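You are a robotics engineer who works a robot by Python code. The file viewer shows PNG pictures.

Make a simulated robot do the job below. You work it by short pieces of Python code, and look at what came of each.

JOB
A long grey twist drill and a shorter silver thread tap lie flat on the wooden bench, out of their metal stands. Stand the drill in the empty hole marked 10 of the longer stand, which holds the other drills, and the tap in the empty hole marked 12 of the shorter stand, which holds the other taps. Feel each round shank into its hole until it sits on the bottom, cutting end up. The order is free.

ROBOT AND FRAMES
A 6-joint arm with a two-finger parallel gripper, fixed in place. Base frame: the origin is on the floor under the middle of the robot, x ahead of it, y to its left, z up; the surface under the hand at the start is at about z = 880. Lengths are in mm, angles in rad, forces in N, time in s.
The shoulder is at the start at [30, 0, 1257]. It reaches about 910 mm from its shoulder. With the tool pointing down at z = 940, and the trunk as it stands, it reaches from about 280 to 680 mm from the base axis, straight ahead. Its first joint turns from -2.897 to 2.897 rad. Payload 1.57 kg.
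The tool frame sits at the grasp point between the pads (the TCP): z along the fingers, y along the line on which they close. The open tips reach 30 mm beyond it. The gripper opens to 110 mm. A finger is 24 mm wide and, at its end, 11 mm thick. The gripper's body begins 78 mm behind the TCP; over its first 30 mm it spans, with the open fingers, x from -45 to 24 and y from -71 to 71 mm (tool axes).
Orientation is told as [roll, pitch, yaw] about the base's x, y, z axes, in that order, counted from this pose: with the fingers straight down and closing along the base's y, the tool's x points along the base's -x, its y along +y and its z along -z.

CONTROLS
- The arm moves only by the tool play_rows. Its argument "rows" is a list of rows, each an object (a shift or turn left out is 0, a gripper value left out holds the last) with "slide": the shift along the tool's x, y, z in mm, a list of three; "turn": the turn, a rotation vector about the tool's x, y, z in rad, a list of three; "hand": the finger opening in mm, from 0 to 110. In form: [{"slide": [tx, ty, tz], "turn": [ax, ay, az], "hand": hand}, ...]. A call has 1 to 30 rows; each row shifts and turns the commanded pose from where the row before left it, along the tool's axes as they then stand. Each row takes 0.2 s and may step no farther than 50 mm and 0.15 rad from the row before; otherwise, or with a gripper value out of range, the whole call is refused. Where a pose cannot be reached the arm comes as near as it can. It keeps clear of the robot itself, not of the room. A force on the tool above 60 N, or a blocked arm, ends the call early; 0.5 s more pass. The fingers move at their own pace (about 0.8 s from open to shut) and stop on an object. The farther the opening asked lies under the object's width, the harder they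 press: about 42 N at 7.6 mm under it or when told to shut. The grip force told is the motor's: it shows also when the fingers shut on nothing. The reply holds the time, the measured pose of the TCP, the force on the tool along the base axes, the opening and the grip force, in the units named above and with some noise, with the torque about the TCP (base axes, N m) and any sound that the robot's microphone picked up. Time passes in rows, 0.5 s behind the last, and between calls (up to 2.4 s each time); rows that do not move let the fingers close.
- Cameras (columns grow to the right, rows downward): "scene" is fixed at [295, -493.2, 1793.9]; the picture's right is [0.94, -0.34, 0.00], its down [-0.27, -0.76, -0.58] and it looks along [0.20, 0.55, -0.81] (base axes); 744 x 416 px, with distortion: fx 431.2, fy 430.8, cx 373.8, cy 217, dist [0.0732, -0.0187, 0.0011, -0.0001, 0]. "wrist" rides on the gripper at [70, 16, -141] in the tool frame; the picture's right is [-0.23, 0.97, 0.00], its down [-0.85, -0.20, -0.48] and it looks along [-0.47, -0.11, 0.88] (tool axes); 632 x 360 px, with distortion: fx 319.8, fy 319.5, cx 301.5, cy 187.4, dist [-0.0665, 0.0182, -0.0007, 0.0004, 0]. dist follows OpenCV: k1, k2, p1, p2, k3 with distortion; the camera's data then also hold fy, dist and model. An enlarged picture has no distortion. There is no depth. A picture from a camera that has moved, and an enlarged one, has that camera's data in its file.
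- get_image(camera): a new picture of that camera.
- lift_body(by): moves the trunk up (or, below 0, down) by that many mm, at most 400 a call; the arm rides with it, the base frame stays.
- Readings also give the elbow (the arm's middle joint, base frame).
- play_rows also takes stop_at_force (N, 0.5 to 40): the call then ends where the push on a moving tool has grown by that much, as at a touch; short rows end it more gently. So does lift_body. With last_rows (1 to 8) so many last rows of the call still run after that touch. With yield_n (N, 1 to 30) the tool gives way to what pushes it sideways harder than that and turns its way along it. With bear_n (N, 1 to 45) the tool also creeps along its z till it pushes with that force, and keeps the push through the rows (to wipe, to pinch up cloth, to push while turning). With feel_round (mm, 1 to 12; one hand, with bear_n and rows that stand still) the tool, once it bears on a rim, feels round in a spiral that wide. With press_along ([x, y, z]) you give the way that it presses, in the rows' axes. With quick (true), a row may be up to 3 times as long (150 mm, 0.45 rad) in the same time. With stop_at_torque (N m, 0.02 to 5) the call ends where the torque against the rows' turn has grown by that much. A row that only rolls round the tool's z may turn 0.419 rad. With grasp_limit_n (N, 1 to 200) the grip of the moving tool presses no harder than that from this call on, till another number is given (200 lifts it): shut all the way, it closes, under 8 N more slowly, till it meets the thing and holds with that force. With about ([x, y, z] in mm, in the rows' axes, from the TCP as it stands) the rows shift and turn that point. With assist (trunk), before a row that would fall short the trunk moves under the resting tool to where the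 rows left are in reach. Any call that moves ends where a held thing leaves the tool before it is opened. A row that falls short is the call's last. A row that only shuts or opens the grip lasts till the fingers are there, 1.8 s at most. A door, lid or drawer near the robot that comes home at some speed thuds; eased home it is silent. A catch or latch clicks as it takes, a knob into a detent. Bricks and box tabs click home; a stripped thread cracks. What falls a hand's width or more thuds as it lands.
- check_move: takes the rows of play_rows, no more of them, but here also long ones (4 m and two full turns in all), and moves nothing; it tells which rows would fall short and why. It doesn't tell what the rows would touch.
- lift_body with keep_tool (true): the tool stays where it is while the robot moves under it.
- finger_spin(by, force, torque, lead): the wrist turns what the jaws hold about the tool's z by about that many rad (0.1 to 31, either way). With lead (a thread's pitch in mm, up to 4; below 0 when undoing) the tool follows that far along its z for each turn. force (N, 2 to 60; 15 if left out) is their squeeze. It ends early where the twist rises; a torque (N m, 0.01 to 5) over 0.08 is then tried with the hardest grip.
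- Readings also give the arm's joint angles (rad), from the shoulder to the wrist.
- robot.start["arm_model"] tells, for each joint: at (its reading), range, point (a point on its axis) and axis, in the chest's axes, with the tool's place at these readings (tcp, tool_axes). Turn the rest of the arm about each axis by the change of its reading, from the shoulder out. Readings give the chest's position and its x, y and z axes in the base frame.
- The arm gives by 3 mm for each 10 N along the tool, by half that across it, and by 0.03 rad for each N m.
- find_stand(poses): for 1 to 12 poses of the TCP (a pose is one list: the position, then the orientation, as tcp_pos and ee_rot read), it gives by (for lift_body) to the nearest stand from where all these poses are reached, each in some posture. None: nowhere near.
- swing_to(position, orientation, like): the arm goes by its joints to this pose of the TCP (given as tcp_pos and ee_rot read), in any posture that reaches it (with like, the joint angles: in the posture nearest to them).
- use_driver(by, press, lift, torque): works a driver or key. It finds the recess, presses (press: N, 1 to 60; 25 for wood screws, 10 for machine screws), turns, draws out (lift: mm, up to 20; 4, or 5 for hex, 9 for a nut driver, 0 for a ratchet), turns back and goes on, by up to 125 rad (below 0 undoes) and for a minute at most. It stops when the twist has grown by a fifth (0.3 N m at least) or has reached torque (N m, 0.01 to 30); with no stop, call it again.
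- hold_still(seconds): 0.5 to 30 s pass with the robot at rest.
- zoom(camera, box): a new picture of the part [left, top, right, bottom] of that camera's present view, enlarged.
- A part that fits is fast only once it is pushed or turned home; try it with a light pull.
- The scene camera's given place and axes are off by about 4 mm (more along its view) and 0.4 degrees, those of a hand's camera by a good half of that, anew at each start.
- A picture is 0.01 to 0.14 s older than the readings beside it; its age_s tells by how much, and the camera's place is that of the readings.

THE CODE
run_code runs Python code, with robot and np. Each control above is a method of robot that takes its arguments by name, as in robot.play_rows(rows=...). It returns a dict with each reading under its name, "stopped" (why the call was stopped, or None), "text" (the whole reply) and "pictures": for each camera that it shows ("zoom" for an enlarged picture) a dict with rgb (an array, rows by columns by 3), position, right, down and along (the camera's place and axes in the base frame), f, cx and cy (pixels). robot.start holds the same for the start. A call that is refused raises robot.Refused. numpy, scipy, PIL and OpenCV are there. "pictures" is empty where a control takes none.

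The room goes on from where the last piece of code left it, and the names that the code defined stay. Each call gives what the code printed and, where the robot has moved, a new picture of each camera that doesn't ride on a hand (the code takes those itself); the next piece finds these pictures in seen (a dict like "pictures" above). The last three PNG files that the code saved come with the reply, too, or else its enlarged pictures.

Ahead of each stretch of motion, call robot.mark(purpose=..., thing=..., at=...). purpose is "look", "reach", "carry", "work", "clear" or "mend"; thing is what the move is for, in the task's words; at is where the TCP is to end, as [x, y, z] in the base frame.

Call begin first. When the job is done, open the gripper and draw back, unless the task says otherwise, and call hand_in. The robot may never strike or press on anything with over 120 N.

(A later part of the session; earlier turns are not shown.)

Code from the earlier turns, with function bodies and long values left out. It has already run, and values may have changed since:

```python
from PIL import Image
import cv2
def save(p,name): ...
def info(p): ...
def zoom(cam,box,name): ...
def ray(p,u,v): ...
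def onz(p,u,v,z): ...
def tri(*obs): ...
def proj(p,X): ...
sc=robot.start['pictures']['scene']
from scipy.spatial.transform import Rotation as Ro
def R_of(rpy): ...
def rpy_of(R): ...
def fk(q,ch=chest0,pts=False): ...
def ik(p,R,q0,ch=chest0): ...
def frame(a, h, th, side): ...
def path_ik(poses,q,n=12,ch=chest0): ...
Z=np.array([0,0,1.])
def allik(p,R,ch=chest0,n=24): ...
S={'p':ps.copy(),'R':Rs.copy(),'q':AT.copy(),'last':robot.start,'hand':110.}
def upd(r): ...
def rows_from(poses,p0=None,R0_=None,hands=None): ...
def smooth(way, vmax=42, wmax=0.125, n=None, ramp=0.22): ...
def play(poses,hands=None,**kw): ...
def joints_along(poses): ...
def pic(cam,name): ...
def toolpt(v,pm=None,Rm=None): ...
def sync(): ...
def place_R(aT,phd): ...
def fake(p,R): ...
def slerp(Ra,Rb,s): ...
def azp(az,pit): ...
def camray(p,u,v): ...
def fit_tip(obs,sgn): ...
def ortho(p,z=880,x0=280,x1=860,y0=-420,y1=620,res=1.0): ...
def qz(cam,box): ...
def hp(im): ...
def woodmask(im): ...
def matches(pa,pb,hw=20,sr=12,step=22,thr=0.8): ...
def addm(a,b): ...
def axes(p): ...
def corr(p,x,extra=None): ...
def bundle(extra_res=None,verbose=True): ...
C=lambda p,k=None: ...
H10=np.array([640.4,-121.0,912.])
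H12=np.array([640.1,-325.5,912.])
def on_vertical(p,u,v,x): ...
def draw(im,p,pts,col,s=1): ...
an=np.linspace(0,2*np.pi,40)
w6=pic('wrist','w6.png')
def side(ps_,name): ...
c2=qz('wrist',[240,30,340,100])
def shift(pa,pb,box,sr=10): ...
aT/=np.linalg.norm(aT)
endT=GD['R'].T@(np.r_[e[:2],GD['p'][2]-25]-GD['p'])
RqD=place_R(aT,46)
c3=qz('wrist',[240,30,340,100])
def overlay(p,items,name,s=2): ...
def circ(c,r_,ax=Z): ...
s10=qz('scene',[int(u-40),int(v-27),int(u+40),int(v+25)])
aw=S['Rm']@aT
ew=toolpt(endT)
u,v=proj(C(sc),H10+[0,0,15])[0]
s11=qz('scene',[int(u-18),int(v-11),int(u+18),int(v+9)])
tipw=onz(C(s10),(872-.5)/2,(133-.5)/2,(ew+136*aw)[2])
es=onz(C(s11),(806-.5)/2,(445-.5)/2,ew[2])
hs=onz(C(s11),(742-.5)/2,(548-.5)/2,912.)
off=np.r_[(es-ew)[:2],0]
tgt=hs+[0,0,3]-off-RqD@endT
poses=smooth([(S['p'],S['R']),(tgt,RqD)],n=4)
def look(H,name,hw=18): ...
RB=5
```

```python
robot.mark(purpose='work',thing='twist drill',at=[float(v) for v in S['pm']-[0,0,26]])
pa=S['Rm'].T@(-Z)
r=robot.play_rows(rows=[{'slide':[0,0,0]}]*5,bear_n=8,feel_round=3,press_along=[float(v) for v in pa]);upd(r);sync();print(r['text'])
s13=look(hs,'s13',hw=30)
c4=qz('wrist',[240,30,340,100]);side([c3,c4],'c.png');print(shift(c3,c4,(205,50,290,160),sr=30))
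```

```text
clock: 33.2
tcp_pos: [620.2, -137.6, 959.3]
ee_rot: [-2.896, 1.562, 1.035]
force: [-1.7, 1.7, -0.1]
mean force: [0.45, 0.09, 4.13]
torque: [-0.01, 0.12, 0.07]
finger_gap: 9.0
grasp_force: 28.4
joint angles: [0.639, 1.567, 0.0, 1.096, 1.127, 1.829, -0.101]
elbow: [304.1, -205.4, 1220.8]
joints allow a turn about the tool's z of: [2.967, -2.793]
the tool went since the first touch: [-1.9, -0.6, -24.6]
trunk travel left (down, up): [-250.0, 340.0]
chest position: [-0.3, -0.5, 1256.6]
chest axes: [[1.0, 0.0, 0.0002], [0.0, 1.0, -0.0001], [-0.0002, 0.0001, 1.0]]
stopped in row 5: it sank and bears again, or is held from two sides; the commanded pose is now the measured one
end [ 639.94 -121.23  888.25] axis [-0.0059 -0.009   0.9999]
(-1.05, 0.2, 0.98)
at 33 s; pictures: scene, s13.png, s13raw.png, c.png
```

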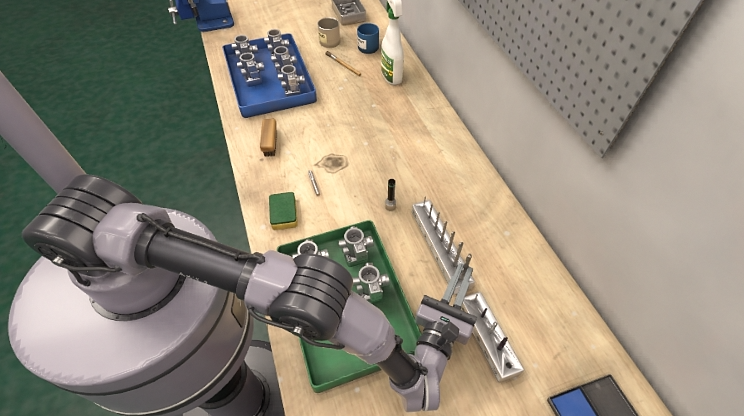

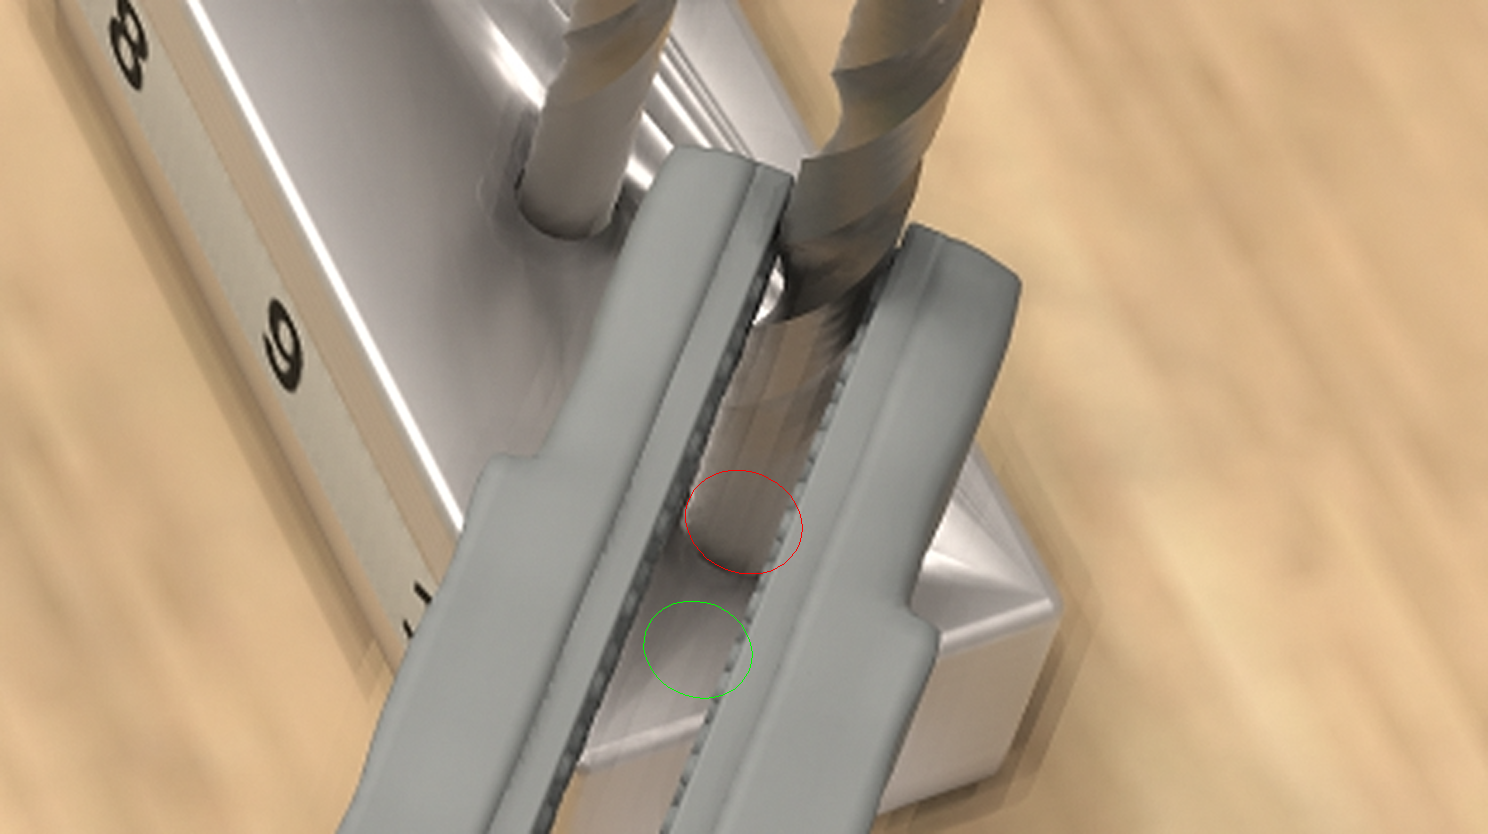

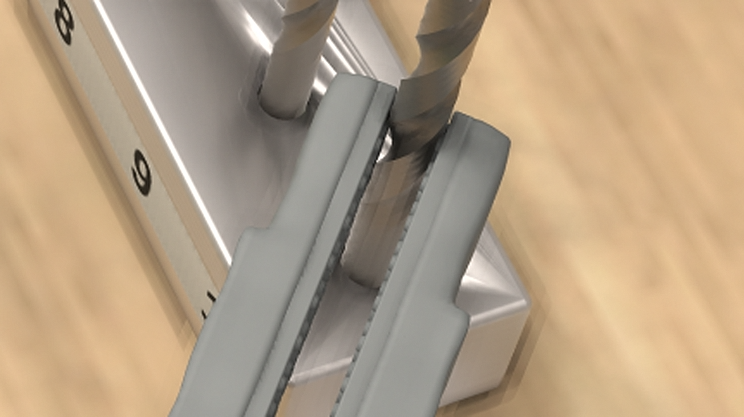

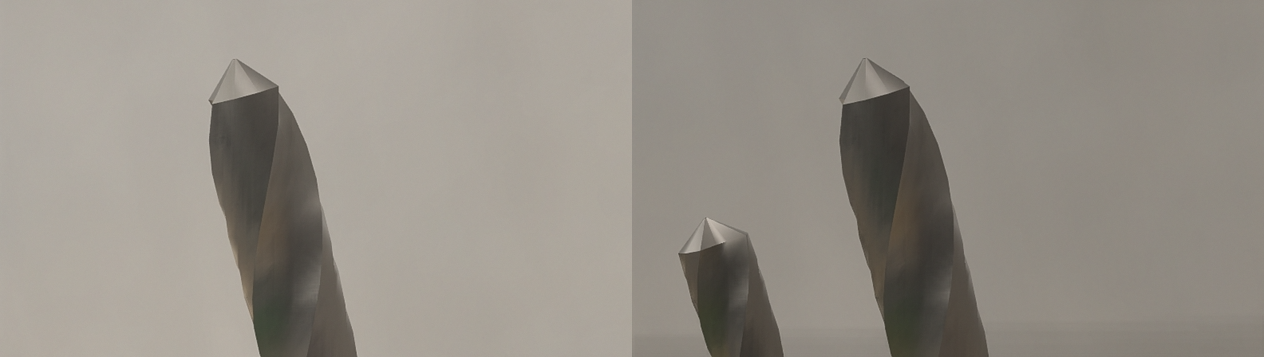

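```python
u,v=proj(C(sc),toolpt([0,0,-200]))[0];s14=qz('scene',[int(u-75),330,int(u+75),415])
p_,R_,PJ=fk(S['q'],S['ch'],True);wc=toolpt([0,0,-243]);print('wrist centre',wc.round(),PJ.round())
def sph(c,r_):
    d=c-C(sc)['position'];return circ(c,r_,d/np.linalg.norm(d))
overlay(s14,[(sph(wc,50),(255,255,0)),(sph(wc,65),(255,0,0))],'s14.png')
s15=zoom('scene',[290,160,340,205],'s15.png')
im=np.asarray(w6['rgb']).astype(np.uint8)[150:300,40:200];Image.fromarray(cv2.resize(im,None,fx=6,fy=6,interpolation=cv2.INTER_CUBIC)).save('w6t.png')
```

```text
wrist centre [ 449. -310.  957.] [[  30.   -0. 1095.]
 [  30.   -0. 1257.]
 [ 305. -205. 1221.]
 [ 369. -252. 1148.]
 [ 448. -312.  957.]
 [ 498. -262.  958.]]
s15.png {'f': 3994.3, 'cx': 915.2, 'cy': 527.9} (417, 744, 3)
at 33 s; pictures: s14.png, s15.png, w6t.png
```

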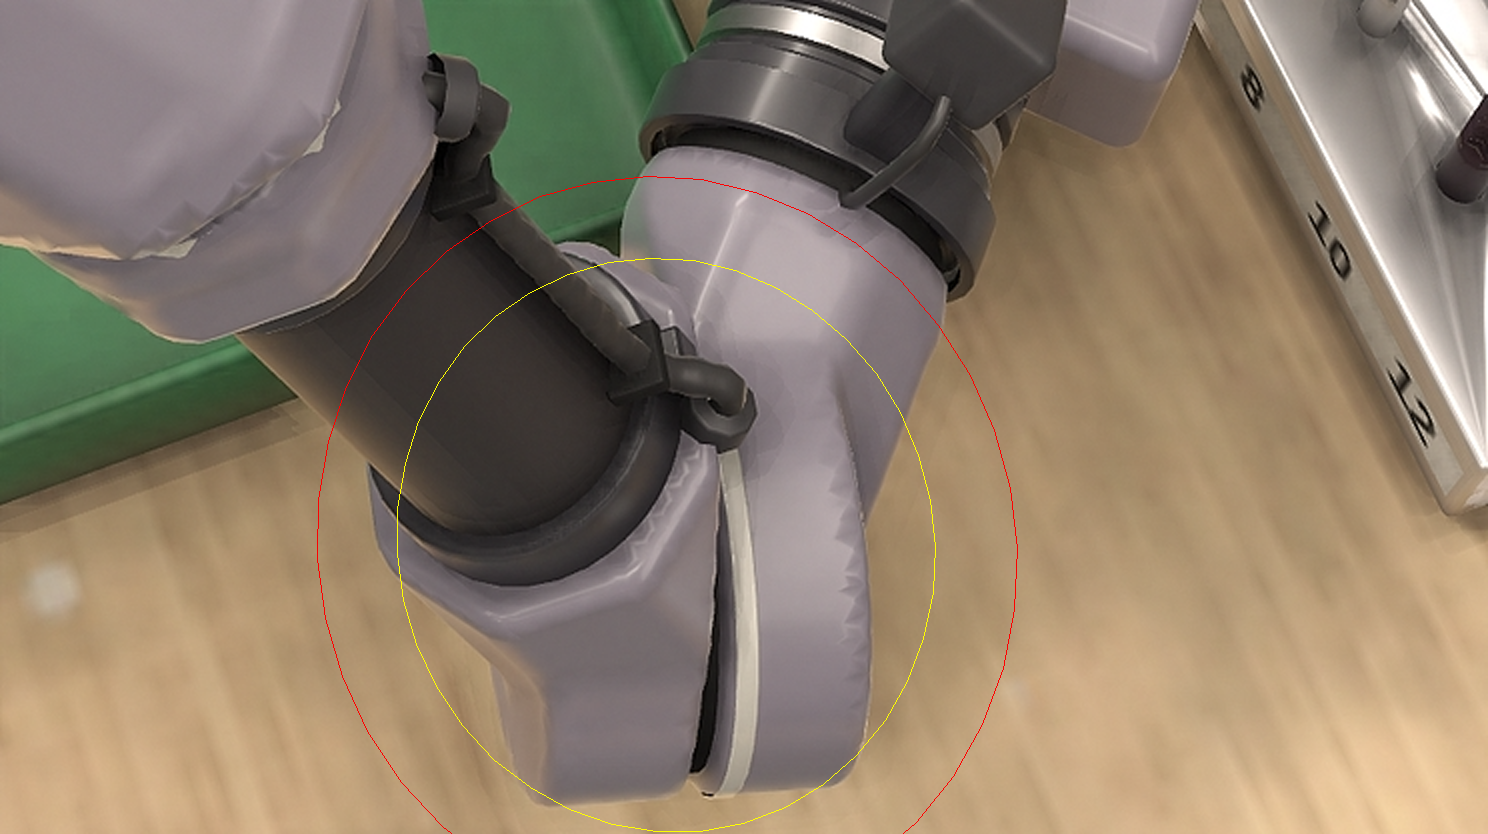

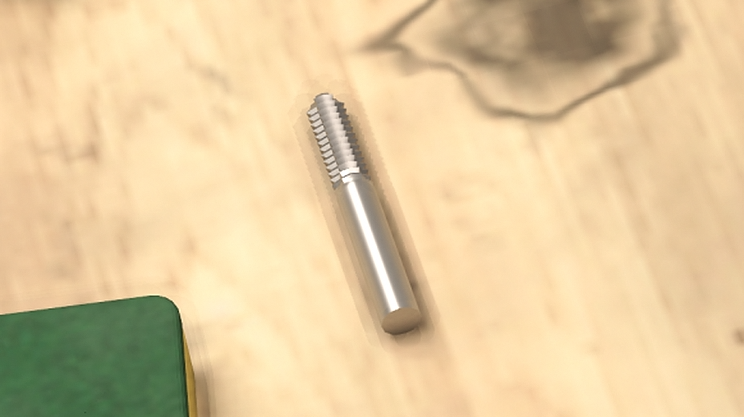

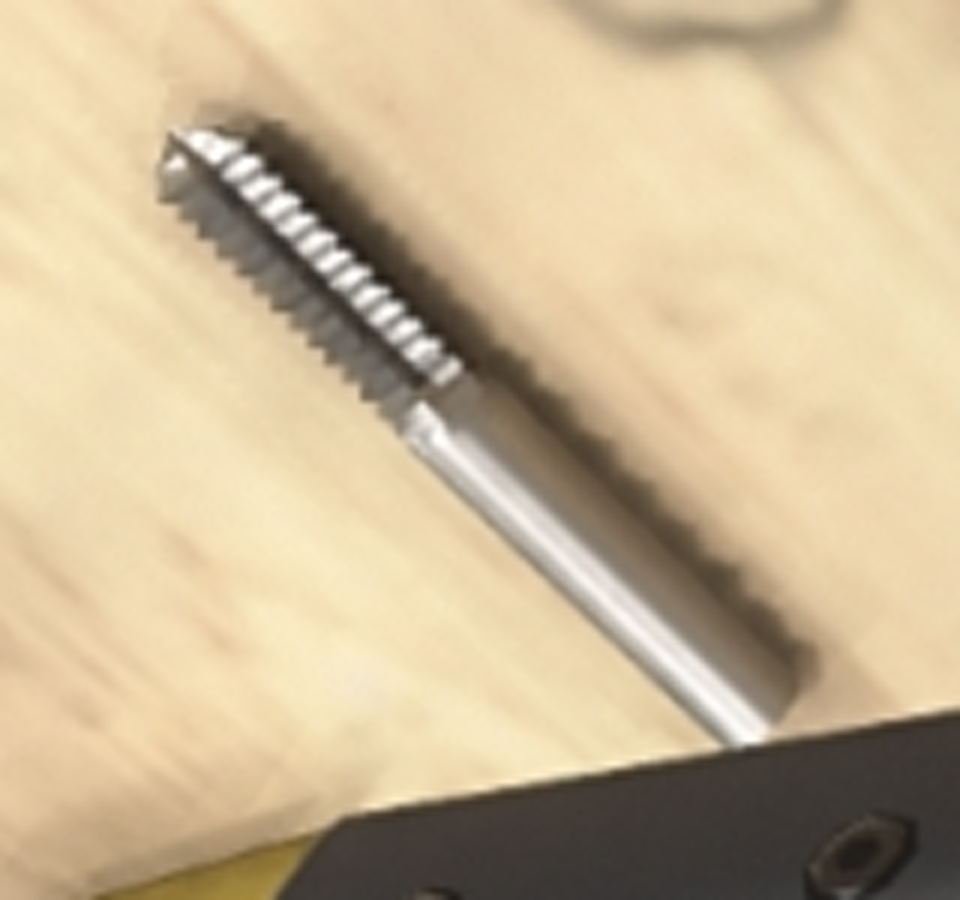

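```python
ZB=879.5
eT=onz(C(s15),401,321,ZB+6);tT=onz(C(s15),322,96,ZB+6);print(eT.round(1),tT.round(1),np.linalg.norm(tT-eT))
print('wrist view',onz(C(w6),40+172/6,150+140/6,ZB+6).round(1),onz(C(w6),40+440/6,150+405/6,ZB+6).round(1),onz(C(w6),40+770/6,150+715/6,ZB+6).round(1))
print('bench edge of scene view',[onz(C(sc),u,415,ZB).round()[:2] for u in (300,350,400,450,500,550)])
aP=tT-eT;aP[2]=0;aP/=np.linalg.norm(aP)
thT=np.radians(3);RpT=frame(aP,-Z,thT,1)
gT=eT+52*aP;ptT=gT-24.5*RpT[:,2];print(gT,ptT)
sync();Ra=S['R'];p0=S['p'];back=-Ra[:,2]
p1=ptT+[0,0,14]
way=[(p0,Ra),(p0+22*back+[0,0,8],Ra),(np.array([570,-140,1035.]),slerp(Ra,RpT,0.12)),(np.array([505,-10,1085.]),slerp(Ra,RpT,0.45)),(np.array([425,200,1040.]),slerp(Ra,RpT,0.9)),(ptT+[1,-5,65],RpT),(p1,RpT)]
poses=smooth(way,vmax=40,wmax=0.11,ramp=0.15);J=joints_along(poses)
for k,(p,R) in enumerate(poses):
    print(k,p.round(),'tips',(p+30*R[:,2]).round(),'motor',(p+R@[-45,0,-78]).round(),'wrist',(p-243*R[:,2]).round(),J[k].round(2))
print(len(poses));print(robot.check_move(rows=rows_from(poses))['text'])
```

```text
[400.1 247.  885.5] [400.6 340.  885.5] 92.96669223938399
wrist view [399.9 340.6 885.5] [400.1 301.8 885.5] [401.4 248.  885.5]
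bench edge of scene view [array([ 224., -267.]), array([ 315., -300.]), array([ 407., -333.]), array([ 498., -364.]), array([ 589., -396.]), array([ 679., -426.])]
[400.40518949 299.00796972 885.5       ] [400.41275132 300.29017835 909.9664236 ]
0 [ 617. -142.  960.] tips [ 638. -121.  961.] motor [ 562. -197.  915.] wrist [ 446. -315.  958.] [ 0.65  1.56  1.1   1.12  1.84 -0.1   0.  ]
1 [ 605. -153.  967.] tips [ 627. -132.  967.] motor [ 551. -208.  921.] wrist [ 434. -326.  965.] [ 0.68  1.54  1.14  1.08  1.86 -0.12  0.  ]
2 [ 591. -151.  989.] tips [ 611. -129.  987.] motor [ 536. -210.  948.] wrist [ 424. -327. 1003.] [ 0.69  1.41  1.29  1.04  1.8  -0.15  0.  ]
3 [ 576. -144. 1025.] tips [ 596. -122. 1021.] motor [ 522. -208.  992.] wrist [ 416. -323. 1059.] [ 0.7   1.25  1.46  1.01  1.72 -0.14  0.  ]
4 [ 561. -132. 1045.] tips [ 580. -110. 1038.] motor [ 509. -201. 1020.] wrist [ 410. -313. 1102.] [ 0.69  1.12  1.59  0.99  1.61 -0.12  0.  ]
5 [ 548. -113. 1059.] tips [ 566.  -91. 1049.] motor [ 497. -185. 1042.] wrist [ 406. -293. 1139.] [ 0.66  1.    1.7   1.    1.5  -0.09  0.  ]
6 [ 536.  -87. 1070.] tips [ 552.  -66. 1058.] motor [ 487. -163. 1063.] wrist [ 404. -263. 1173.] [ 0.61  0.89  1.81  1.01  1.38 -0.06  0.  ]
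7 [ 524.  -59. 1079.] tips [ 539.  -38. 1064.] motor [ 479. -136. 1081.] wrist [ 403. -229. 1203.] [ 0.55  0.78  1.91  1.03  1.25 -0.01  0.  ]
8 [ 513.  -30. 1084.] tips [ 527.  -10. 1066.] motor [ 471. -108. 1095.] wrist [ 403. -191. 1229.] [0.47 0.69 1.99 1.06 1.12 0.06 0.  ]
9 [ 502.   -2. 1085.] tips [ 514.   16. 1065.] motor [ 463.  -81. 1105.] wrist [ 404. -153. 1249.] [0.39 0.62 2.06 1.07 0.98 0.14 0.  ]
10 [ 490.   25. 1083.] tips [ 501.   42. 1061.] motor [ 455.  -53. 1112.] wrist [ 404. -113. 1264.] [0.29 0.56 2.11 1.06 0.85 0.25 0.  ]
11 [ 478.   53. 1080.] tips [ 487.   68. 1055.] motor [ 447.  -23. 1117.] wrist [ 405.  -70. 1276.] [0.18 0.51 2.14 1.03 0.73 0.39 0.  ]
12 [ 467.   81. 1074.] tips [ 474.   94. 1048.] motor [ 440.    8. 1120.] wrist [ 405.  -24. 1284.] [0.06 0.48 2.16 0.96 0.61 0.58 0.  ]
13 [ 455.  110. 1067.] tips [ 461.  121. 1040.] motor [ 433.   41. 1121.] wrist [ 406.   24. 1289.] [-0.06  0.47  2.15  0.8   0.51  0.85  0.  ]
14 [ 444.  140. 1059.] tips [ 449.  148. 1031.] motor [ 427.   76. 1120.] wrist [ 407.   73. 1290.] [-0.19  0.48  2.12  0.54  0.46  1.19  0.  ]
15 [ 434.  170. 1050.] tips [ 437.  176. 1021.] motor [ 422.  112. 1117.] wrist [ 408.  125. 1287.] [-0.32  0.51  2.07  0.24  0.48  1.55  0.  ]
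16 [ 425.  201. 1040.] tips [ 427.  204. 1010.] motor [ 417.  149. 1113.] wrist [ 409.  177. 1281.] [-0.44  0.57  2.   -0.01  0.56  1.82  0.  ]
17 [ 415.  237. 1025.] tips [416. 238. 995.] motor [ 410.  188. 1100.] wrist [ 405.  225. 1267.] [-0.54  0.63  1.92 -0.11  0.61  1.97  0.  ]
18 [ 407.  271. 1005.] tips [408. 271. 975.] motor [ 404.  225. 1083.] wrist [ 401.  269. 1248.] [-0.63  0.72  1.84 -0.19  0.66  2.07  0.  ]
19 [401. 295. 976.] tips [401. 294. 946.] motor [ 401.  254. 1056.] wrist [ 401.  308. 1218.] [-0.69  0.83  1.73 -0.25  0.72  2.14  0.  ]
20 [401. 299. 947.] tips [401. 298. 917.] motor [ 400.  258. 1027.] wrist [ 401.  312. 1190.] [-0.7   0.9   1.71 -0.25  0.67  2.17  0.  ]
21 [400. 300. 930.] tips [400. 299. 900.] motor [ 400.  259. 1010.] wrist [ 401.  313. 1172.] [-0.7   0.94  1.69 -0.24  0.64  2.18  0.  ]
22 [400. 300. 924.] tips [400. 299. 894.] motor [ 400.  259. 1004.] wrist [ 400.  313. 1167.] [-0.7   0.95  1.69 -0.24  0.63  2.19  0.  ]
23
every row is in reach
at 33 s; pictures: scene
```

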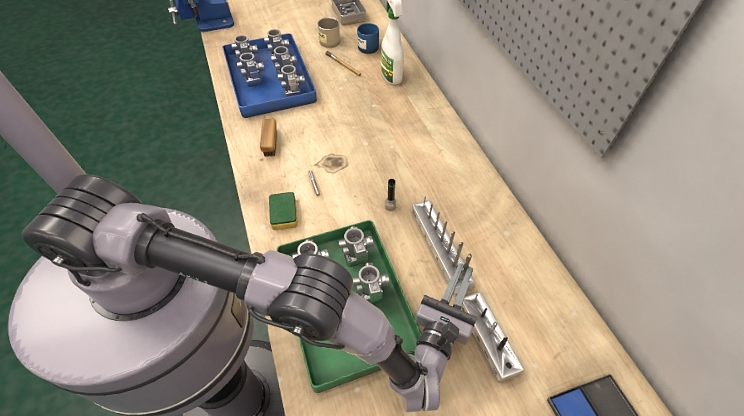

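```python
pb=p0+30*back+[0,0,10]
robot.mark(purpose='clear',thing='twist drill',at=[float(v) for v in pb])
poses=[(p0,Ra)]+smooth([(p0,Ra),(pb,Ra)],n=3)
r=play(poses,hands=[30]*4)
w9=pic('wrist','w9.png')
u,v=proj(C(sc),H10+[0,20,60])[0];s16=zoom('scene',[int(u-60),int(v-38),int(u+60),int(v+34)],'s16.png')
```

```text
clock: 34.9
tcp_pos: [599.3, -160.3, 969.4]
ee_rot: [-2.869, 1.562, 1.06]
force: [0.2, -0.3, 0.0]
torque: [0.0, 0.02, 0.0]
finger_gap: 29.9
grasp_force: 0.1
joint angles: [0.695, 1.532, 0.0, 1.147, 1.059, 1.866, -0.131]
elbow: [295.6, -220.4, 1233.1]
joints allow a turn about the tool's z of: [3.142, -2.793]
trunk travel left (down, up): [-250.0, 340.0]
chest position: [0.1, -0.5, 1256.7]
chest axes: [[1.0, 0.0, -0.0001], [0.0, 1.0, -0.0001], [0.0001, 0.0001, 1.0]]
err to plan [ 0.2 -1.4  0.4] [ 0.0001  0.0002 -0.002 ]
s16.png {'f': 2497.6, 'cx': -135.3, 'cy': -11.1} (417, 744, 3)
at 35 s; pictures: scene, w9.png, s16.png
```

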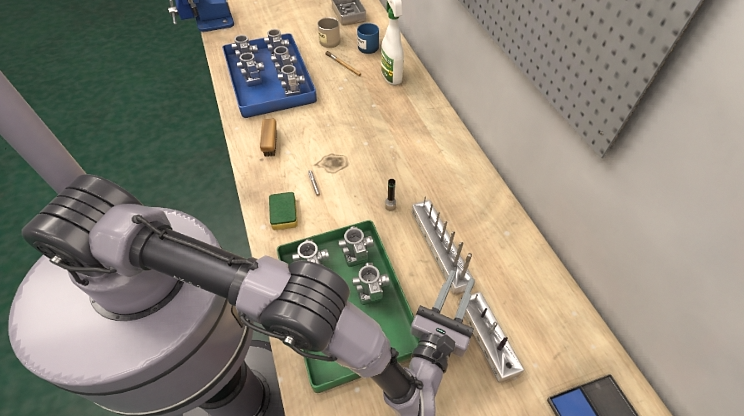

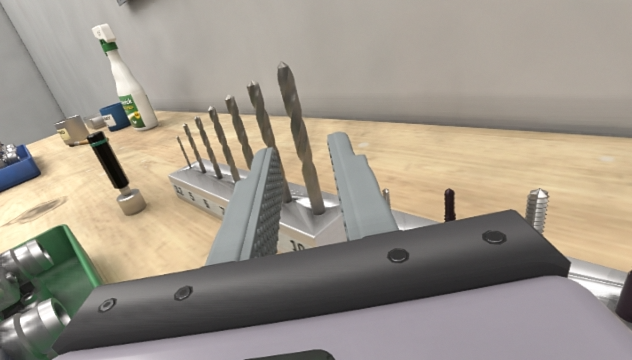

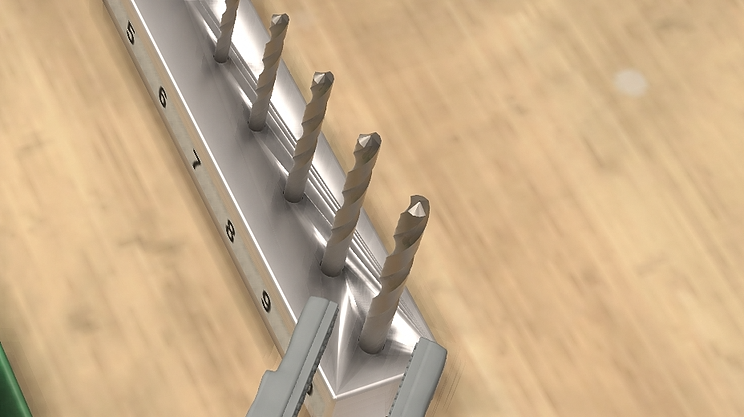

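```python
print('drill tip',tri((C(s16),419,204),(C(w9),283,62)),'drill9 tip',tri((C(s16),368,138),(C(w9),253,81)))
sync();Ra=S['R']
way=[(S['p'],Ra),(np.array([572,-142,1030.]),slerp(Ra,RpT,0.10)),(np.array([505,-10,1085.]),slerp(Ra,RpT,0.45)),(np.array([425,200,1040.]),slerp(Ra,RpT,0.9)),(ptT+[1,-5,65],RpT),(ptT+[0,0,11],RpT)]
poses=smooth(way,vmax=40,wmax=0.11,ramp=0.17);print(len(poses),joints_along(poses)[:,-1].max())
robot.mark(purpose='reach',thing='thread tap',at=[float(v) for v in ptT])
r=play(poses)
w10=pic('wrist','w10.png');w10a=qz('wrist',[220,50,390,250])
n_=np.cross(aP,Z)
overlay(w10a,[([eT+6*n_,eT+6*n_+93*aP,eT-6*n_+93*aP,eT-6*n_,eT+6*n_],(0,255,0))],'w10a.png')
```

```text
drill tip (array([ 638.1, -121.6, 1020.5]), [0.9, 0.9]) drill9 tip (array([ 638. ,  -85.7, 1011. ]), [0.2, 0.2])
23 8.232001175950016e-12
clock: 40.0
tcp_pos: [401.2, 302.7, 920.0]
ee_rot: [0.006, -0.05, -1.579]
force: [-0.5, 0.5, -0.6]
torque: [0.04, -0.01, 0.0]
finger_gap: 29.9
grasp_force: 0.0
joint angles: [-0.703, 0.96, 0.0, 1.682, -0.237, 0.613, 2.197]
elbow: [263.9, 194.5, 1423.9]
joints allow a turn about the tool's z of: [0.698, -5.061]
trunk travel left (down, up): [-250.0, 340.0]
chest position: [0.0, -0.6, 1256.7]
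chest axes: [[1.0, 0.0, 0.0], [0.0, 1.0, 0.0], [0.0, 0.0, 1.0]]
err to plan [ 0.8  2.4 -1. ] [ 0.0023 -0.006  -0.002 ]
at 40 s; pictures: scene, w10.png, w10a.png
```

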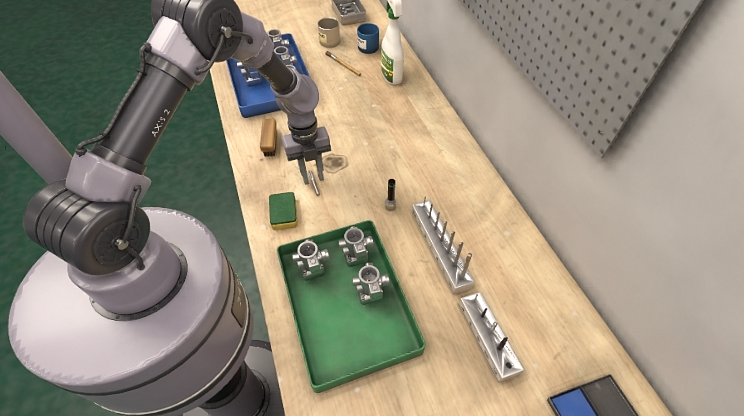

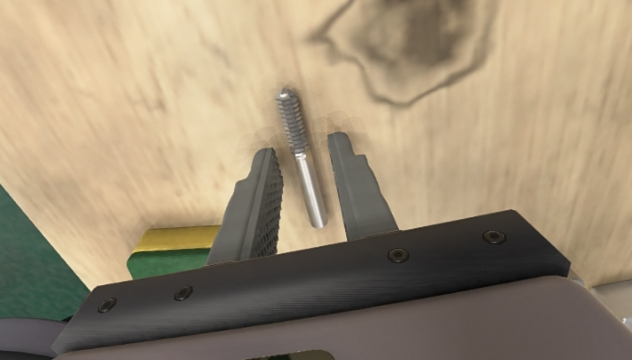

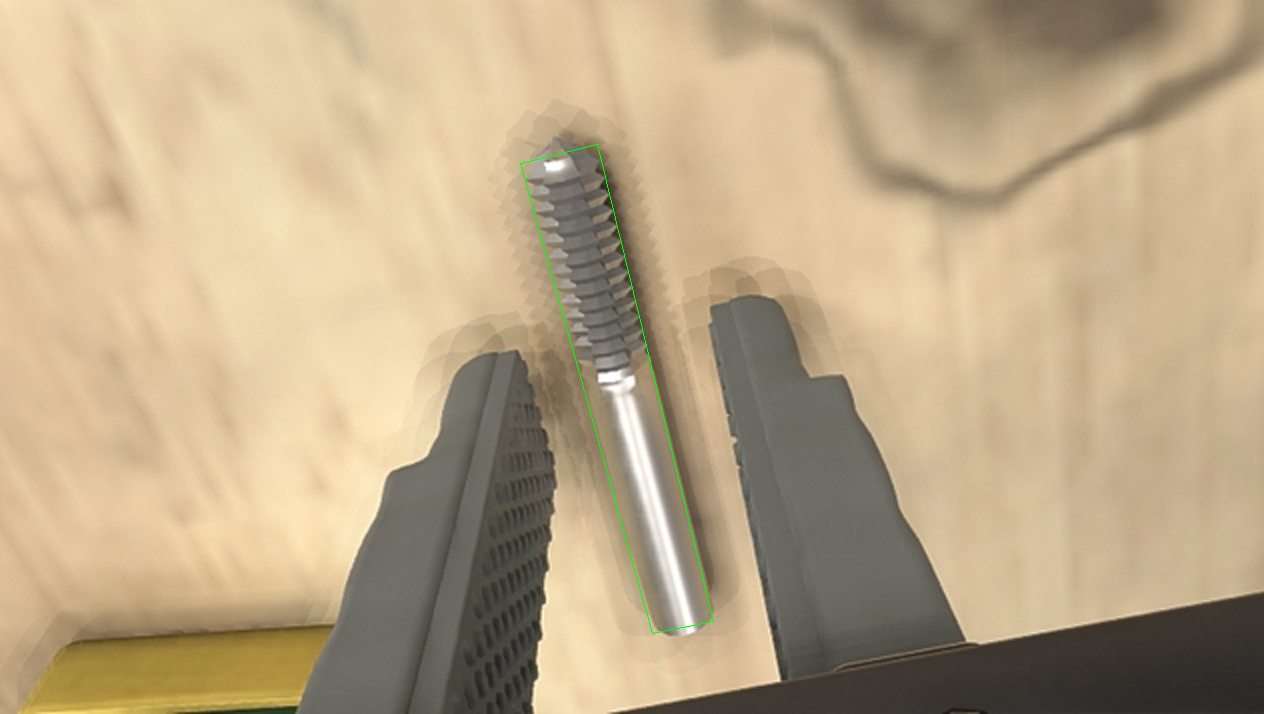

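```python
eT=onz(C(w10a),(683-.5)/2,(636-.5)/2,ZB+12);eT[2]=ZB+6;print('end',eT.round(1),'tip',onz(C(w10a),(556-.5)/2,(139-.5)/2,ZB+6).round(1))
sync()
tg=np.array([400.6,302.5])
poses=[(np.r_[tg,917],RpT),(np.r_[tg,914.5],RpT)]+[(np.r_[tg,914.5-1.0*k],RpT) for k in range(1,11)]
r=play(poses,stop_at_force=4)
if r['stopped'] and S['pm'][2]<911:
    r=robot.play_rows(rows=[{'hand':0}],grasp_limit_n=25);upd(r);print(r['text'])
    GT=dict(p=S['pm'].copy(),R=S['Rm'].copy())
d0=zoom('wrist',[235,80,375,250],'d0.png');c0=qz('wrist',[250,85,340,145])
u,v=proj(C(sc),gT)[0];SB=[int(u-35),int(v-20),int(u+35),int(v+24)];e0=zoom('scene',SB,'e0.png')
```

```text
end [400.3 249.8 885.5] tip [400.9 342.1 885.5]
clock: 42.3
tcp_pos: [400.1, 302.1, 910.2]
ee_rot: [-0.001, -0.05, -1.578]
force: [0.1, -0.3, 0.3]
torque: [-0.04, -0.03, 0.0]
finger_gap: 29.9
grasp_force: 0.0
joint angles: [-0.705, 0.984, 0.0, 1.672, -0.232, 0.604, 2.196]
elbow: [265.2, 196.9, 1417.2]
joints allow a turn about the tool's z of: [0.698, -5.061]
trunk travel left (down, up): [-250.0, 340.0]
chest position: [0.0, -0.7, 1256.7]
chest axes: [[1.0, 0.0, 0.0], [0.0, 1.0, 0.0001], [0.0, -0.0001, 1.0]]
stopped in row 9: the force on the tool changed by as much as was asked; the commanded pose now lies on the row's line, as far along as the tool got
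err to plan [-0.5 -0.4  5.7] [ 0.0024  0.001  -0.0014]
clock: 43.7
tcp_pos: [400.1, 302.2, 910.2]
ee_rot: [0.001, -0.052, -1.578]
force: [0.2, -0.3, 0.3]
mean force: [-0.02, -0.03, 0.14]
torque: [-0.02, -0.01, 0.01]
finger_gap: 10.8
grasp_force: 24.9
joint angles: [-0.705, 0.984, 0.0, 1.672, -0.232, 0.604, 2.197]
elbow: [265.2, 196.9, 1417.2]
joints allow a turn about the tool's z of: [0.698, -5.061]
trunk travel left (down, up): [-250.0, 340.0]
chest position: [0.0, -0.6, 1256.7]
chest axes: [[1.0, 0.0, 0.0], [0.0, 1.0, 0.0], [0.0, 0.0, 1.0]]
d0.png {'f': 666.2, 'cx': 308.6, 'cy': 226.1} (357, 632, 3)
e0.png {'f': 4084.5, 'cx': 945.9, 'cy': 539.9} (417, 744, 3)
at 44 s; pictures: scene, d0.png, e0.png
```

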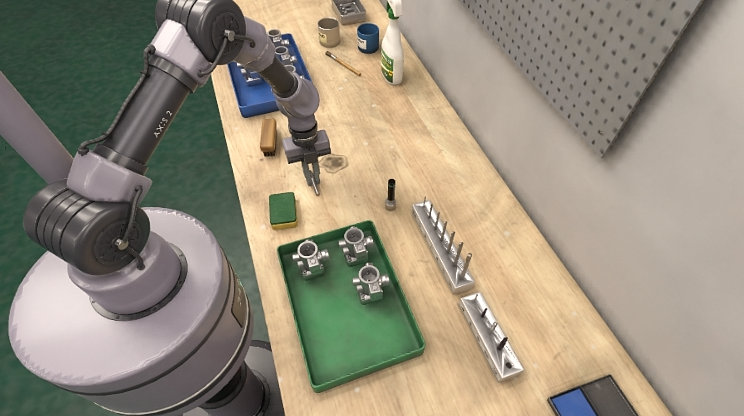

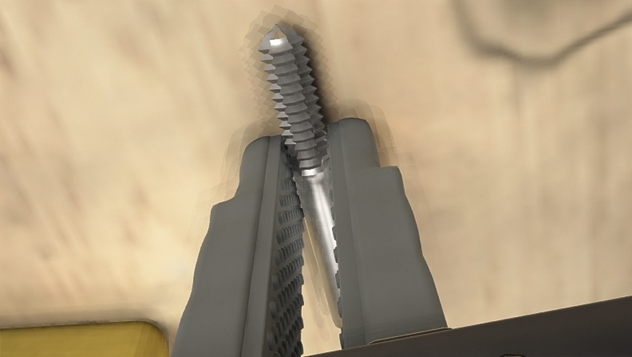

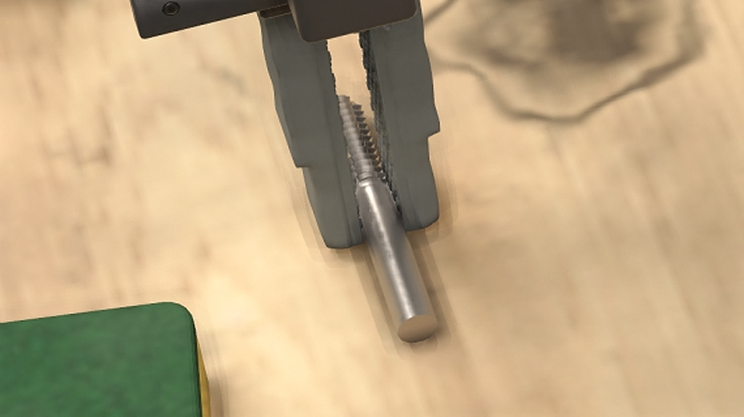

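```python
sync()
aT=GT['R'].T@aP;aT[1]=0;aT/=np.linalg.norm(aT)
endT=GT['R'].T@(np.r_[eT[:2],885.7]-GT['p']);print(endT,aT);endT[1]=0
print('end projected',proj(C(e0),toolpt(endT)),'seen (418,328)')
mask=np.ones((360,632),np.uint8)
cv2.fillPoly(mask,[np.array([(0,318),(75,318),(98,283),(195,263),(235,255),(270,143),(282,85),(300,85),(335,133),(367,235),(512,207),(572,262),(632,320),(632,360),(0,360)])],0)
def vis(p,R,pts):
    uv=proj(fake(p,R),pts).round().astype(int);ok=(uv[:,0]>=0)&(uv[:,0]<632)&(uv[:,1]>=0)&(uv[:,1]<360);out=np.zeros(len(pts),bool);out[ok]=mask[uv[ok,1],uv[ok,0]]>0;return out
def wristpts(phd):
    R=place_R(aT,phd);c=H12-R@endT-243*R[:,2];return np.array([[c[0]+dx,c[1]+dy,885] for dx in range(-50,51,12) for dy in range(-50,51,12) if dx*dx+dy*dy<=55**2])
for M_ in ([480,-200,1075],[480,-270,1075],[520,-280,1075],[540,-300,1060]):
    for az in (90,60,30,10):
        print(M_,az,[(pit,[round(float(vis(np.array(M_,float),azp(az,pit),wristpts(ph)).mean()),1) for ph in (5,15,26)],int(vis(np.array(M_,float),azp(az,pit),H12[None])[0])) for pit in (90,75,60)])
```

```text
[-51.10073542   0.55202898  27.19336288] [ 0.99864824  0.         -0.05197785]
end projected [[416.28325521 321.13103031]] seen (418,328)
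[480, -200, 1075] 90 [(90, [0.4, 0.1, 0.0], 1), (75, [0.0, 0.0, 0.0], 0), (60, [0.0, 0.0, 0.0], 0)]
[480, -200, 1075] 60 [(90, [0.0, 0.0, 0.0], 1), (75, [0.0, 0.0, 0.0], 1), (60, [0.0, 0.0, 0.0], 1)]
[480, -200, 1075] 30 [(90, [0.7, 0.6, 0.5], 0), (75, [0.0, 0.0, 0.0], 1), (60, [0.0, 0.0, 0.0], 1)]
[480, -200, 1075] 10 [(90, [1.0, 1.0, 1.0], 0), (75, [0.3, 0.4, 0.7], 0), (60, [0.0, 0.0, 0.4], 1)]
[480, -270, 1075] 90 [(90, [0.8, 0.5, 0.1], 1), (75, [0.5, 0.1, 0.0], 1), (60, [0.1, 0.0, 0.0], 1)]
[480, -270, 1075] 60 [(90, [0.1, 0.0, 0.1], 1), (75, [0.0, 0.0, 0.0], 1), (60, [0.0, 0.0, 0.0], 1)]
[480, -270, 1075] 30 [(90, [0.3, 0.7, 0.9], 0), (75, [0.1, 0.1, 0.1], 0), (60, [0.0, 0.0, 0.0], 1)]
[480, -270, 1075] 10 [(90, [0.8, 1.0, 1.0], 0), (75, [0.4, 0.5, 0.6], 0), (60, [0.0, 0.0, 0.0], 1)]
[520, -280, 1075] 90 [(90, [1.0, 0.9, 0.4], 1), (75, [0.9, 0.4, 0.0], 1), (60, [0.3, 0.0, 0.0], 1)]
[520, -280, 1075] 60 [(90, [0.4, 0.0, 0.0], 1), (75, [0.1, 0.0, 0.0], 1), (60, [0.0, 0.0, 0.0], 1)]
[520, -280, 1075] 30 [(90, [0.0, 0.3, 0.5], 0), (75, [0.0, 0.0, 0.0], 1), (60, [0.0, 0.0, 0.0], 1)]
[520, -280, 1075] 10 [(90, [0.5, 0.9, 1.0], 0), (75, [0.1, 0.1, 0.2], 1), (60, [0.0, 0.0, 0.0], 1)]
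[540, -300, 1060] 90 [(90, [1.0, 1.0, 0.7], 1), (75, [1.0, 0.6, 0.1], 1), (60, [0.6, 0.1, 0.0], 1)]
[540, -300, 1060] 60 [(90, [0.7, 0.2, 0.0], 1), (75, [0.2, 0.0, 0.0], 1), (60, [0.0, 0.0, 0.0], 1)]
[540, -300, 1060] 30 [(90, [0.0, 0.1, 0.2], 0), (75, [0.0, 0.0, 0.0], 1), (60, [0.0, 0.0, 0.0], 1)]
[540, -300, 1060] 10 [(90, [0.2, 0.5, 0.7], 0), (75, [0.0, 0.0, 0.0], 1), (60, [0.0, 0.0, 0.0], 1)]
at 44 s; pictures: none, as the robot has not moved
```

```python
RqT=place_R(aT,25);hovT=H12+[0,0,15]-RqT@endT-off;print(hovT)
ang=lambda A,B:Ro.from_matrix(A.T@B).magnitude()
Ra=S['R'];res=[];wp=wristpts(25)
for x in (450,480,510):
  for y in (-80,-130,-180,-230):
    for az in (0,10,20,30,40):
      for pit in (90,82,74,66):
        M_=np.array([x,y,1075.]);R_=azp(az,pit)
        if vis(M_,R_,wp).mean()>0.9: res.append((round(ang(Ra,R_)+ang(R_,RqT),2),x,y,az,pit))
res.sort();print(ang(Ra,RqT),res[:14])
```

```text
[ 616.18510833 -333.83751918  979.4451118 ]
1.8598065867498086 [(2.56, 450, -230, 30, 90), (2.61, 450, -130, 20, 82), (2.68, 450, -180, 10, 74), (2.68, 480, -130, 10, 74), (2.74, 450, -230, 20, 90), (2.74, 450, -180, 20, 90), (2.74, 450, -130, 20, 90), (2.74, 450, -80, 20, 90), (2.74, 480, -230, 20, 90), (2.74, 480, -80, 20, 90), (2.79, 450, -230, 0, 66), (2.79, 450, -180, 0, 66), (2.79, 480, -180, 0, 66), (2.8, 450, -230, 10, 82)]
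at 44 s; pictures: none, as the robot has not moved
```

```python
M=np.array([475,-135,1075.]);RM=azp(10,75);print(vis(M,RM,wp).mean())
way=[(S['p'],Ra),(S['p']+[1,-3,45],Ra),(np.array([415,205,1040.]),slerp(Ra,RM,0.25)),(np.array([445,30,1075.]),slerp(Ra,RM,0.65)),(M,RM)]
posesA=smooth(way,vmax=30,wmax=0.085,ramp=0.2)
way2=[(M,RM),(np.array([545,-265,1055.]),slerp(RM,RqT,0.55)),(hovT+[-14,-6,26],slerp(RM,RqT,0.97)),(hovT,RqT)]
posesB=smooth(way2,vmax=30,wmax=0.1,ramp=0.2)
J=joints_along(posesA+posesB)
for k,(p,R) in enumerate(posesA+posesB):
    print(k,p.round(),'end',(p+R@endT).round(),'tips',(p+30*R[:,2]).round(),'wrist',(p-243*R[:,2]).round(),J[k].round(2))
print(len(posesA),len(posesB));print(robot.check_move(rows=rows_from(posesA+posesB[3::4]+[(hovT-[0,0,40],RqT)]))['text'])
```

```text
0.9552238805970149
0 [400. 302. 913.] end [400. 250. 889.] tips [400. 301. 883.] wrist [ 400.  315. 1156.] [-0.71  0.98  1.67 -0.24  0.61  2.2   0.  ]
1 [400. 302. 922.] end [400. 250. 898.] tips [400. 300. 892.] wrist [ 400.  315. 1165.] [-0.71  0.96  1.68 -0.24  0.62  2.19  0.  ]
2 [400. 301. 937.] end [400. 249. 913.] tips [401. 300. 907.] wrist [ 400.  314. 1180.] [-0.7   0.92  1.7  -0.24  0.65  2.18  0.  ]
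3 [401. 299. 958.] end [400. 246. 933.] tips [401. 297. 928.] wrist [ 401.  311. 1200.] [-0.7   0.87  1.71 -0.25  0.68  2.17  0.  ]
4 [403. 288. 981.] end [399. 236. 955.] tips [403. 287. 951.] wrist [ 401.  297. 1223.] [-0.68  0.8   1.76 -0.24  0.69  2.21  0.  ]
5 [ 406.  268. 1002.] end [398. 217. 975.] tips [406. 268. 972.] wrist [ 401.  274. 1244.] [-0.64  0.73  1.83 -0.23  0.68  2.24  0.  ]
6 [ 409.  246. 1019.] end [398. 195. 992.] tips [410. 245. 989.] wrist [ 402.  249. 1262.] [-0.59  0.67  1.88 -0.22  0.67  2.26  0.  ]
7 [ 413.  221. 1033.] end [ 398.  172. 1006.] tips [ 414.  221. 1003.] wrist [ 403.  221. 1276.] [-0.54  0.61  1.94 -0.21  0.65  2.28  0.  ]
8 [ 416.  196. 1043.] end [ 399.  149. 1015.] tips [ 418.  197. 1013.] wrist [ 404.  194. 1286.] [-0.48  0.56  1.99 -0.19  0.63  2.3   0.  ]
9 [ 420.  172. 1051.] end [ 399.  127. 1021.] tips [ 422.  173. 1021.] wrist [ 404.  168. 1293.] [-0.42  0.52  2.03 -0.17  0.61  2.32  0.  ]
10 [ 424.  148. 1058.] end [ 400.  105. 1028.] tips [ 427.  149. 1028.] wrist [ 405.  141. 1300.] [-0.36  0.49  2.06 -0.15  0.59  2.33  0.  ]
11 [ 429.  122. 1064.] end [ 402.   82. 1033.] tips [ 432.  124. 1034.] wrist [ 405.  114. 1306.] [-0.3   0.46  2.09 -0.13  0.57  2.33  0.  ]
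12 [ 433.   97. 1069.] end [ 404.   59. 1037.] tips [ 437.   98. 1039.] wrist [ 406.   86. 1310.] [-0.23  0.44  2.11 -0.1   0.55  2.33  0.  ]
13 [ 438.   71. 1073.] end [ 406.   36. 1039.] tips [ 442.   72. 1043.] wrist [ 407.   59. 1313.] [-0.16  0.42  2.13 -0.07  0.54  2.32  0.  ]
14 [ 442.   44. 1075.] end [ 408.   13. 1040.] tips [ 447.   46. 1045.] wrist [ 407.   31. 1315.] [-0.08  0.41  2.13 -0.04  0.52  2.31  0.  ]
15 [ 447.   18. 1075.] end [ 411.  -10. 1040.] tips [ 452.   20. 1045.] wrist [ 408.    5. 1314.] [-0.01  0.41  2.14  0.    0.5   2.29  0.  ]
16 [ 452.   -9. 1075.] end [ 414.  -33. 1039.] tips [ 457.   -7. 1046.] wrist [ 408.  -22. 1314.] [0.06 0.42 2.13 0.04 0.49 2.27 0.  ]
17 [ 457.  -35. 1075.] end [ 417.  -57. 1038.] tips [ 463.  -34. 1046.] wrist [ 409.  -49. 1313.] [0.13 0.42 2.12 0.08 0.48 2.25 0.  ]
18 [ 462.  -63. 1075.] end [ 421.  -80. 1037.] tips [ 468.  -61. 1046.] wrist [ 410.  -76. 1312.] [0.2  0.44 2.1  0.12 0.48 2.23 0.  ]
19 [ 466.  -88. 1075.] end [ 425. -102. 1037.] tips [ 473.  -87. 1046.] wrist [ 411. -101. 1311.] [0.26 0.45 2.08 0.15 0.48 2.21 0.  ]
20 [ 470. -109. 1075.] end [ 429. -120. 1036.] tips [ 477. -107. 1046.] wrist [ 412. -121. 1311.] [0.31 0.46 2.06 0.17 0.49 2.2  0.  ]
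21 [ 473. -123. 1075.] end [ 431. -132. 1036.] tips [ 480. -122. 1046.] wrist [ 412. -135. 1310.] [0.34 0.48 2.04 0.19 0.49 2.2  0.  ]
22 [ 474. -132. 1075.] end [ 433. -140. 1036.] tips [ 482. -131. 1046.] wrist [ 413. -143. 1310.] [0.36 0.48 2.03 0.2  0.49 2.2  0.  ]
23 [ 475. -135. 1075.] end [ 433. -142. 1036.] tips [ 483. -134. 1046.] wrist [ 413. -146. 1310.] [0.36 0.49 2.02 0.2  0.5  2.2  0.  ]
24 [ 476. -138. 1075.] end [ 435. -145. 1035.] tips [ 484. -137. 1046.] wrist [ 411. -150. 1309.] [0.37 0.49 2.02 0.24 0.49 2.15 0.  ]
25 [ 481. -147. 1075.] end [ 441. -154. 1033.] tips [ 490. -145. 1046.] wrist [ 406. -163. 1306.] [0.41 0.49 2.02 0.36 0.46 2.01 0.  ]
26 [ 488. -162. 1074.] end [ 451. -168. 1030.] tips [ 499. -159. 1046.] wrist [ 398. -183. 1299.] [0.46 0.51 2.02 0.59 0.45 1.75 0.  ]
27 [ 497. -181. 1072.] end [ 465. -187. 1024.] tips [ 511. -178. 1046.] wrist [ 388. -211. 1287.] [0.53 0.55 2.01 0.88 0.47 1.38 0.  ]
28 [ 507. -200. 1070.] end [ 480. -205. 1019.] tips [ 523. -195. 1045.] wrist [ 379. -238. 1273.] [0.6  0.59 1.99 1.09 0.54 1.07 0.  ]
29 [ 517. -218. 1066.] end [ 494. -222. 1013.] tips [ 535. -212. 1043.] wrist [ 371. -264. 1255.] [0.66 0.65 1.95 1.23 0.64 0.83 0.  ]
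30 [ 527. -235. 1063.] end [ 509. -238. 1008.] tips [ 547. -229. 1041.] wrist [ 365. -289. 1236.] [0.71 0.71 1.9  1.3  0.75 0.65 0.  ]
31 [ 537. -252. 1059.] end [ 524. -253. 1002.] tips [ 558. -244. 1039.] wrist [ 361. -313. 1215.] [0.76 0.79 1.84 1.33 0.87 0.52 0.  ]
32 [ 547. -268. 1054.] end [ 540. -267.  997.] tips [ 570. -259. 1037.] wrist [ 358. -337. 1192.] [0.8  0.87 1.77 1.34 1.   0.41 0.  ]
33 [ 557. -285. 1049.] end [ 555. -283.  991.] tips [ 581. -276. 1034.] wrist [ 358. -361. 1166.] [0.83 0.95 1.68 1.32 1.12 0.33 0.  ]
34 [ 566. -303. 1042.] end [ 570. -300.  984.] tips [ 592. -293. 1030.] wrist [ 359. -386. 1138.] [0.86 1.05 1.56 1.29 1.24 0.27 0.  ]
35 [ 577. -320. 1034.] end [ 585. -315.  977.] tips [ 603. -309. 1024.] wrist [ 363. -409. 1108.] [0.89 1.17 1.42 1.26 1.37 0.22 0.  ]
36 [ 587. -333. 1023.] end [ 601. -326.  967.] tips [ 614. -321. 1016.] wrist [ 369. -427. 1075.] [0.9  1.29 1.27 1.24 1.48 0.19 0.  ]
37 [ 599. -339. 1010.] end [ 617. -330.  956.] tips [ 626. -327. 1006.] wrist [ 379. -439. 1039.] [0.9  1.42 1.1  1.23 1.59 0.16 0.  ]
38 [ 609. -338.  995.] end [ 630. -328.  942.] tips [ 636. -326.  992.] wrist [ 389. -440. 1012.] [0.89 1.51 0.97 1.24 1.63 0.17 0.  ]
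39 [ 614. -335.  983.] end [ 636. -325.  931.] tips [ 641. -322.  981.] wrist [ 394. -437.  997.] [0.88 1.56 0.91 1.25 1.63 0.17 0.  ]
40 [ 616. -334.  979.] end [ 638. -323.  927.] tips [ 643. -321.  978.] wrist [ 396. -436.  992.] [0.87 1.58 0.89 1.26 1.63 0.17 0.  ]
24 17
every row is in reach
at 44 s; pictures: scene
```

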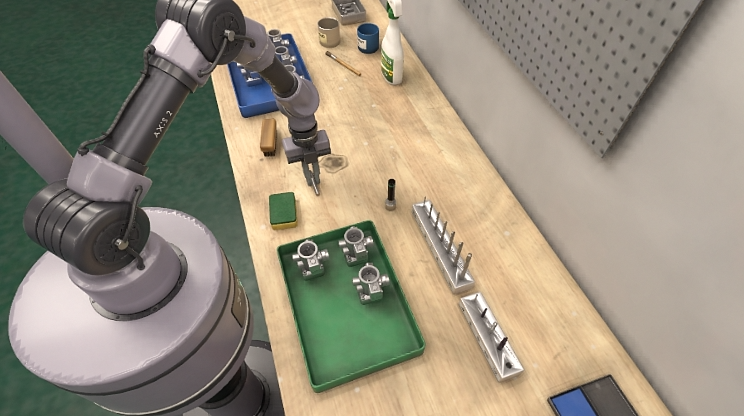

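```python
robot.mark(purpose='carry',thing='thread tap',at=[float(v) for v in hovT-[0,0,39]])
r=play([(S['p']+[0,0,h],Ra) for h in (2,6,11,15)])
d1=qz('wrist',[235,80,375,250]);c1=qz('wrist',[250,85,340,145]);e1=qz('scene',SB)
side([c0,c1],'c.png');side([e0,e1],'e.png')
print('tip',shift(c0,c1,(200,40,290,200)),'shank',shift(d0,d1,(303,160,328,240)))
print('scene end',shift(e0,e1,(400,305,432,338),sr=45),'finger',shift(e0,e1,(325,190,355,240),sr=45))
```

```text
clock: 44.9
tcp_pos: [399.0, 303.0, 925.8]
ee_rot: [-0.001, -0.049, -1.577]
force: [-0.5, 0.1, -1.4]
torque: [0.01, -0.04, 0.05]
finger_gap: 10.8
grasp_force: 24.7
joint angles: [-0.705, 0.948, 0.0, 1.688, -0.236, 0.63, 2.185]
elbow: [256.7, 190.0, 1432.6]
joints allow a turn about the tool's z of: [0.698, -5.061]
trunk travel left (down, up): [-250.0, 340.0]
chest position: [0.0, -0.6, 1256.7]
chest axes: [[1.0, 0.0, 0.0], [0.0, 1.0, 0.0], [0.0, 0.0, 1.0]]
err to plan [-1.1  0.8  0.6] [0.003  0.002  0.0009]
tip (0.07, -0.01, 0.986) shank (-0.03, 0.02, 0.99)
scene end (-6.35, -33.38, 0.82) finger (-7.01, -33.21, 0.949)
at 45 s; pictures: scene, c.png, e.png
```

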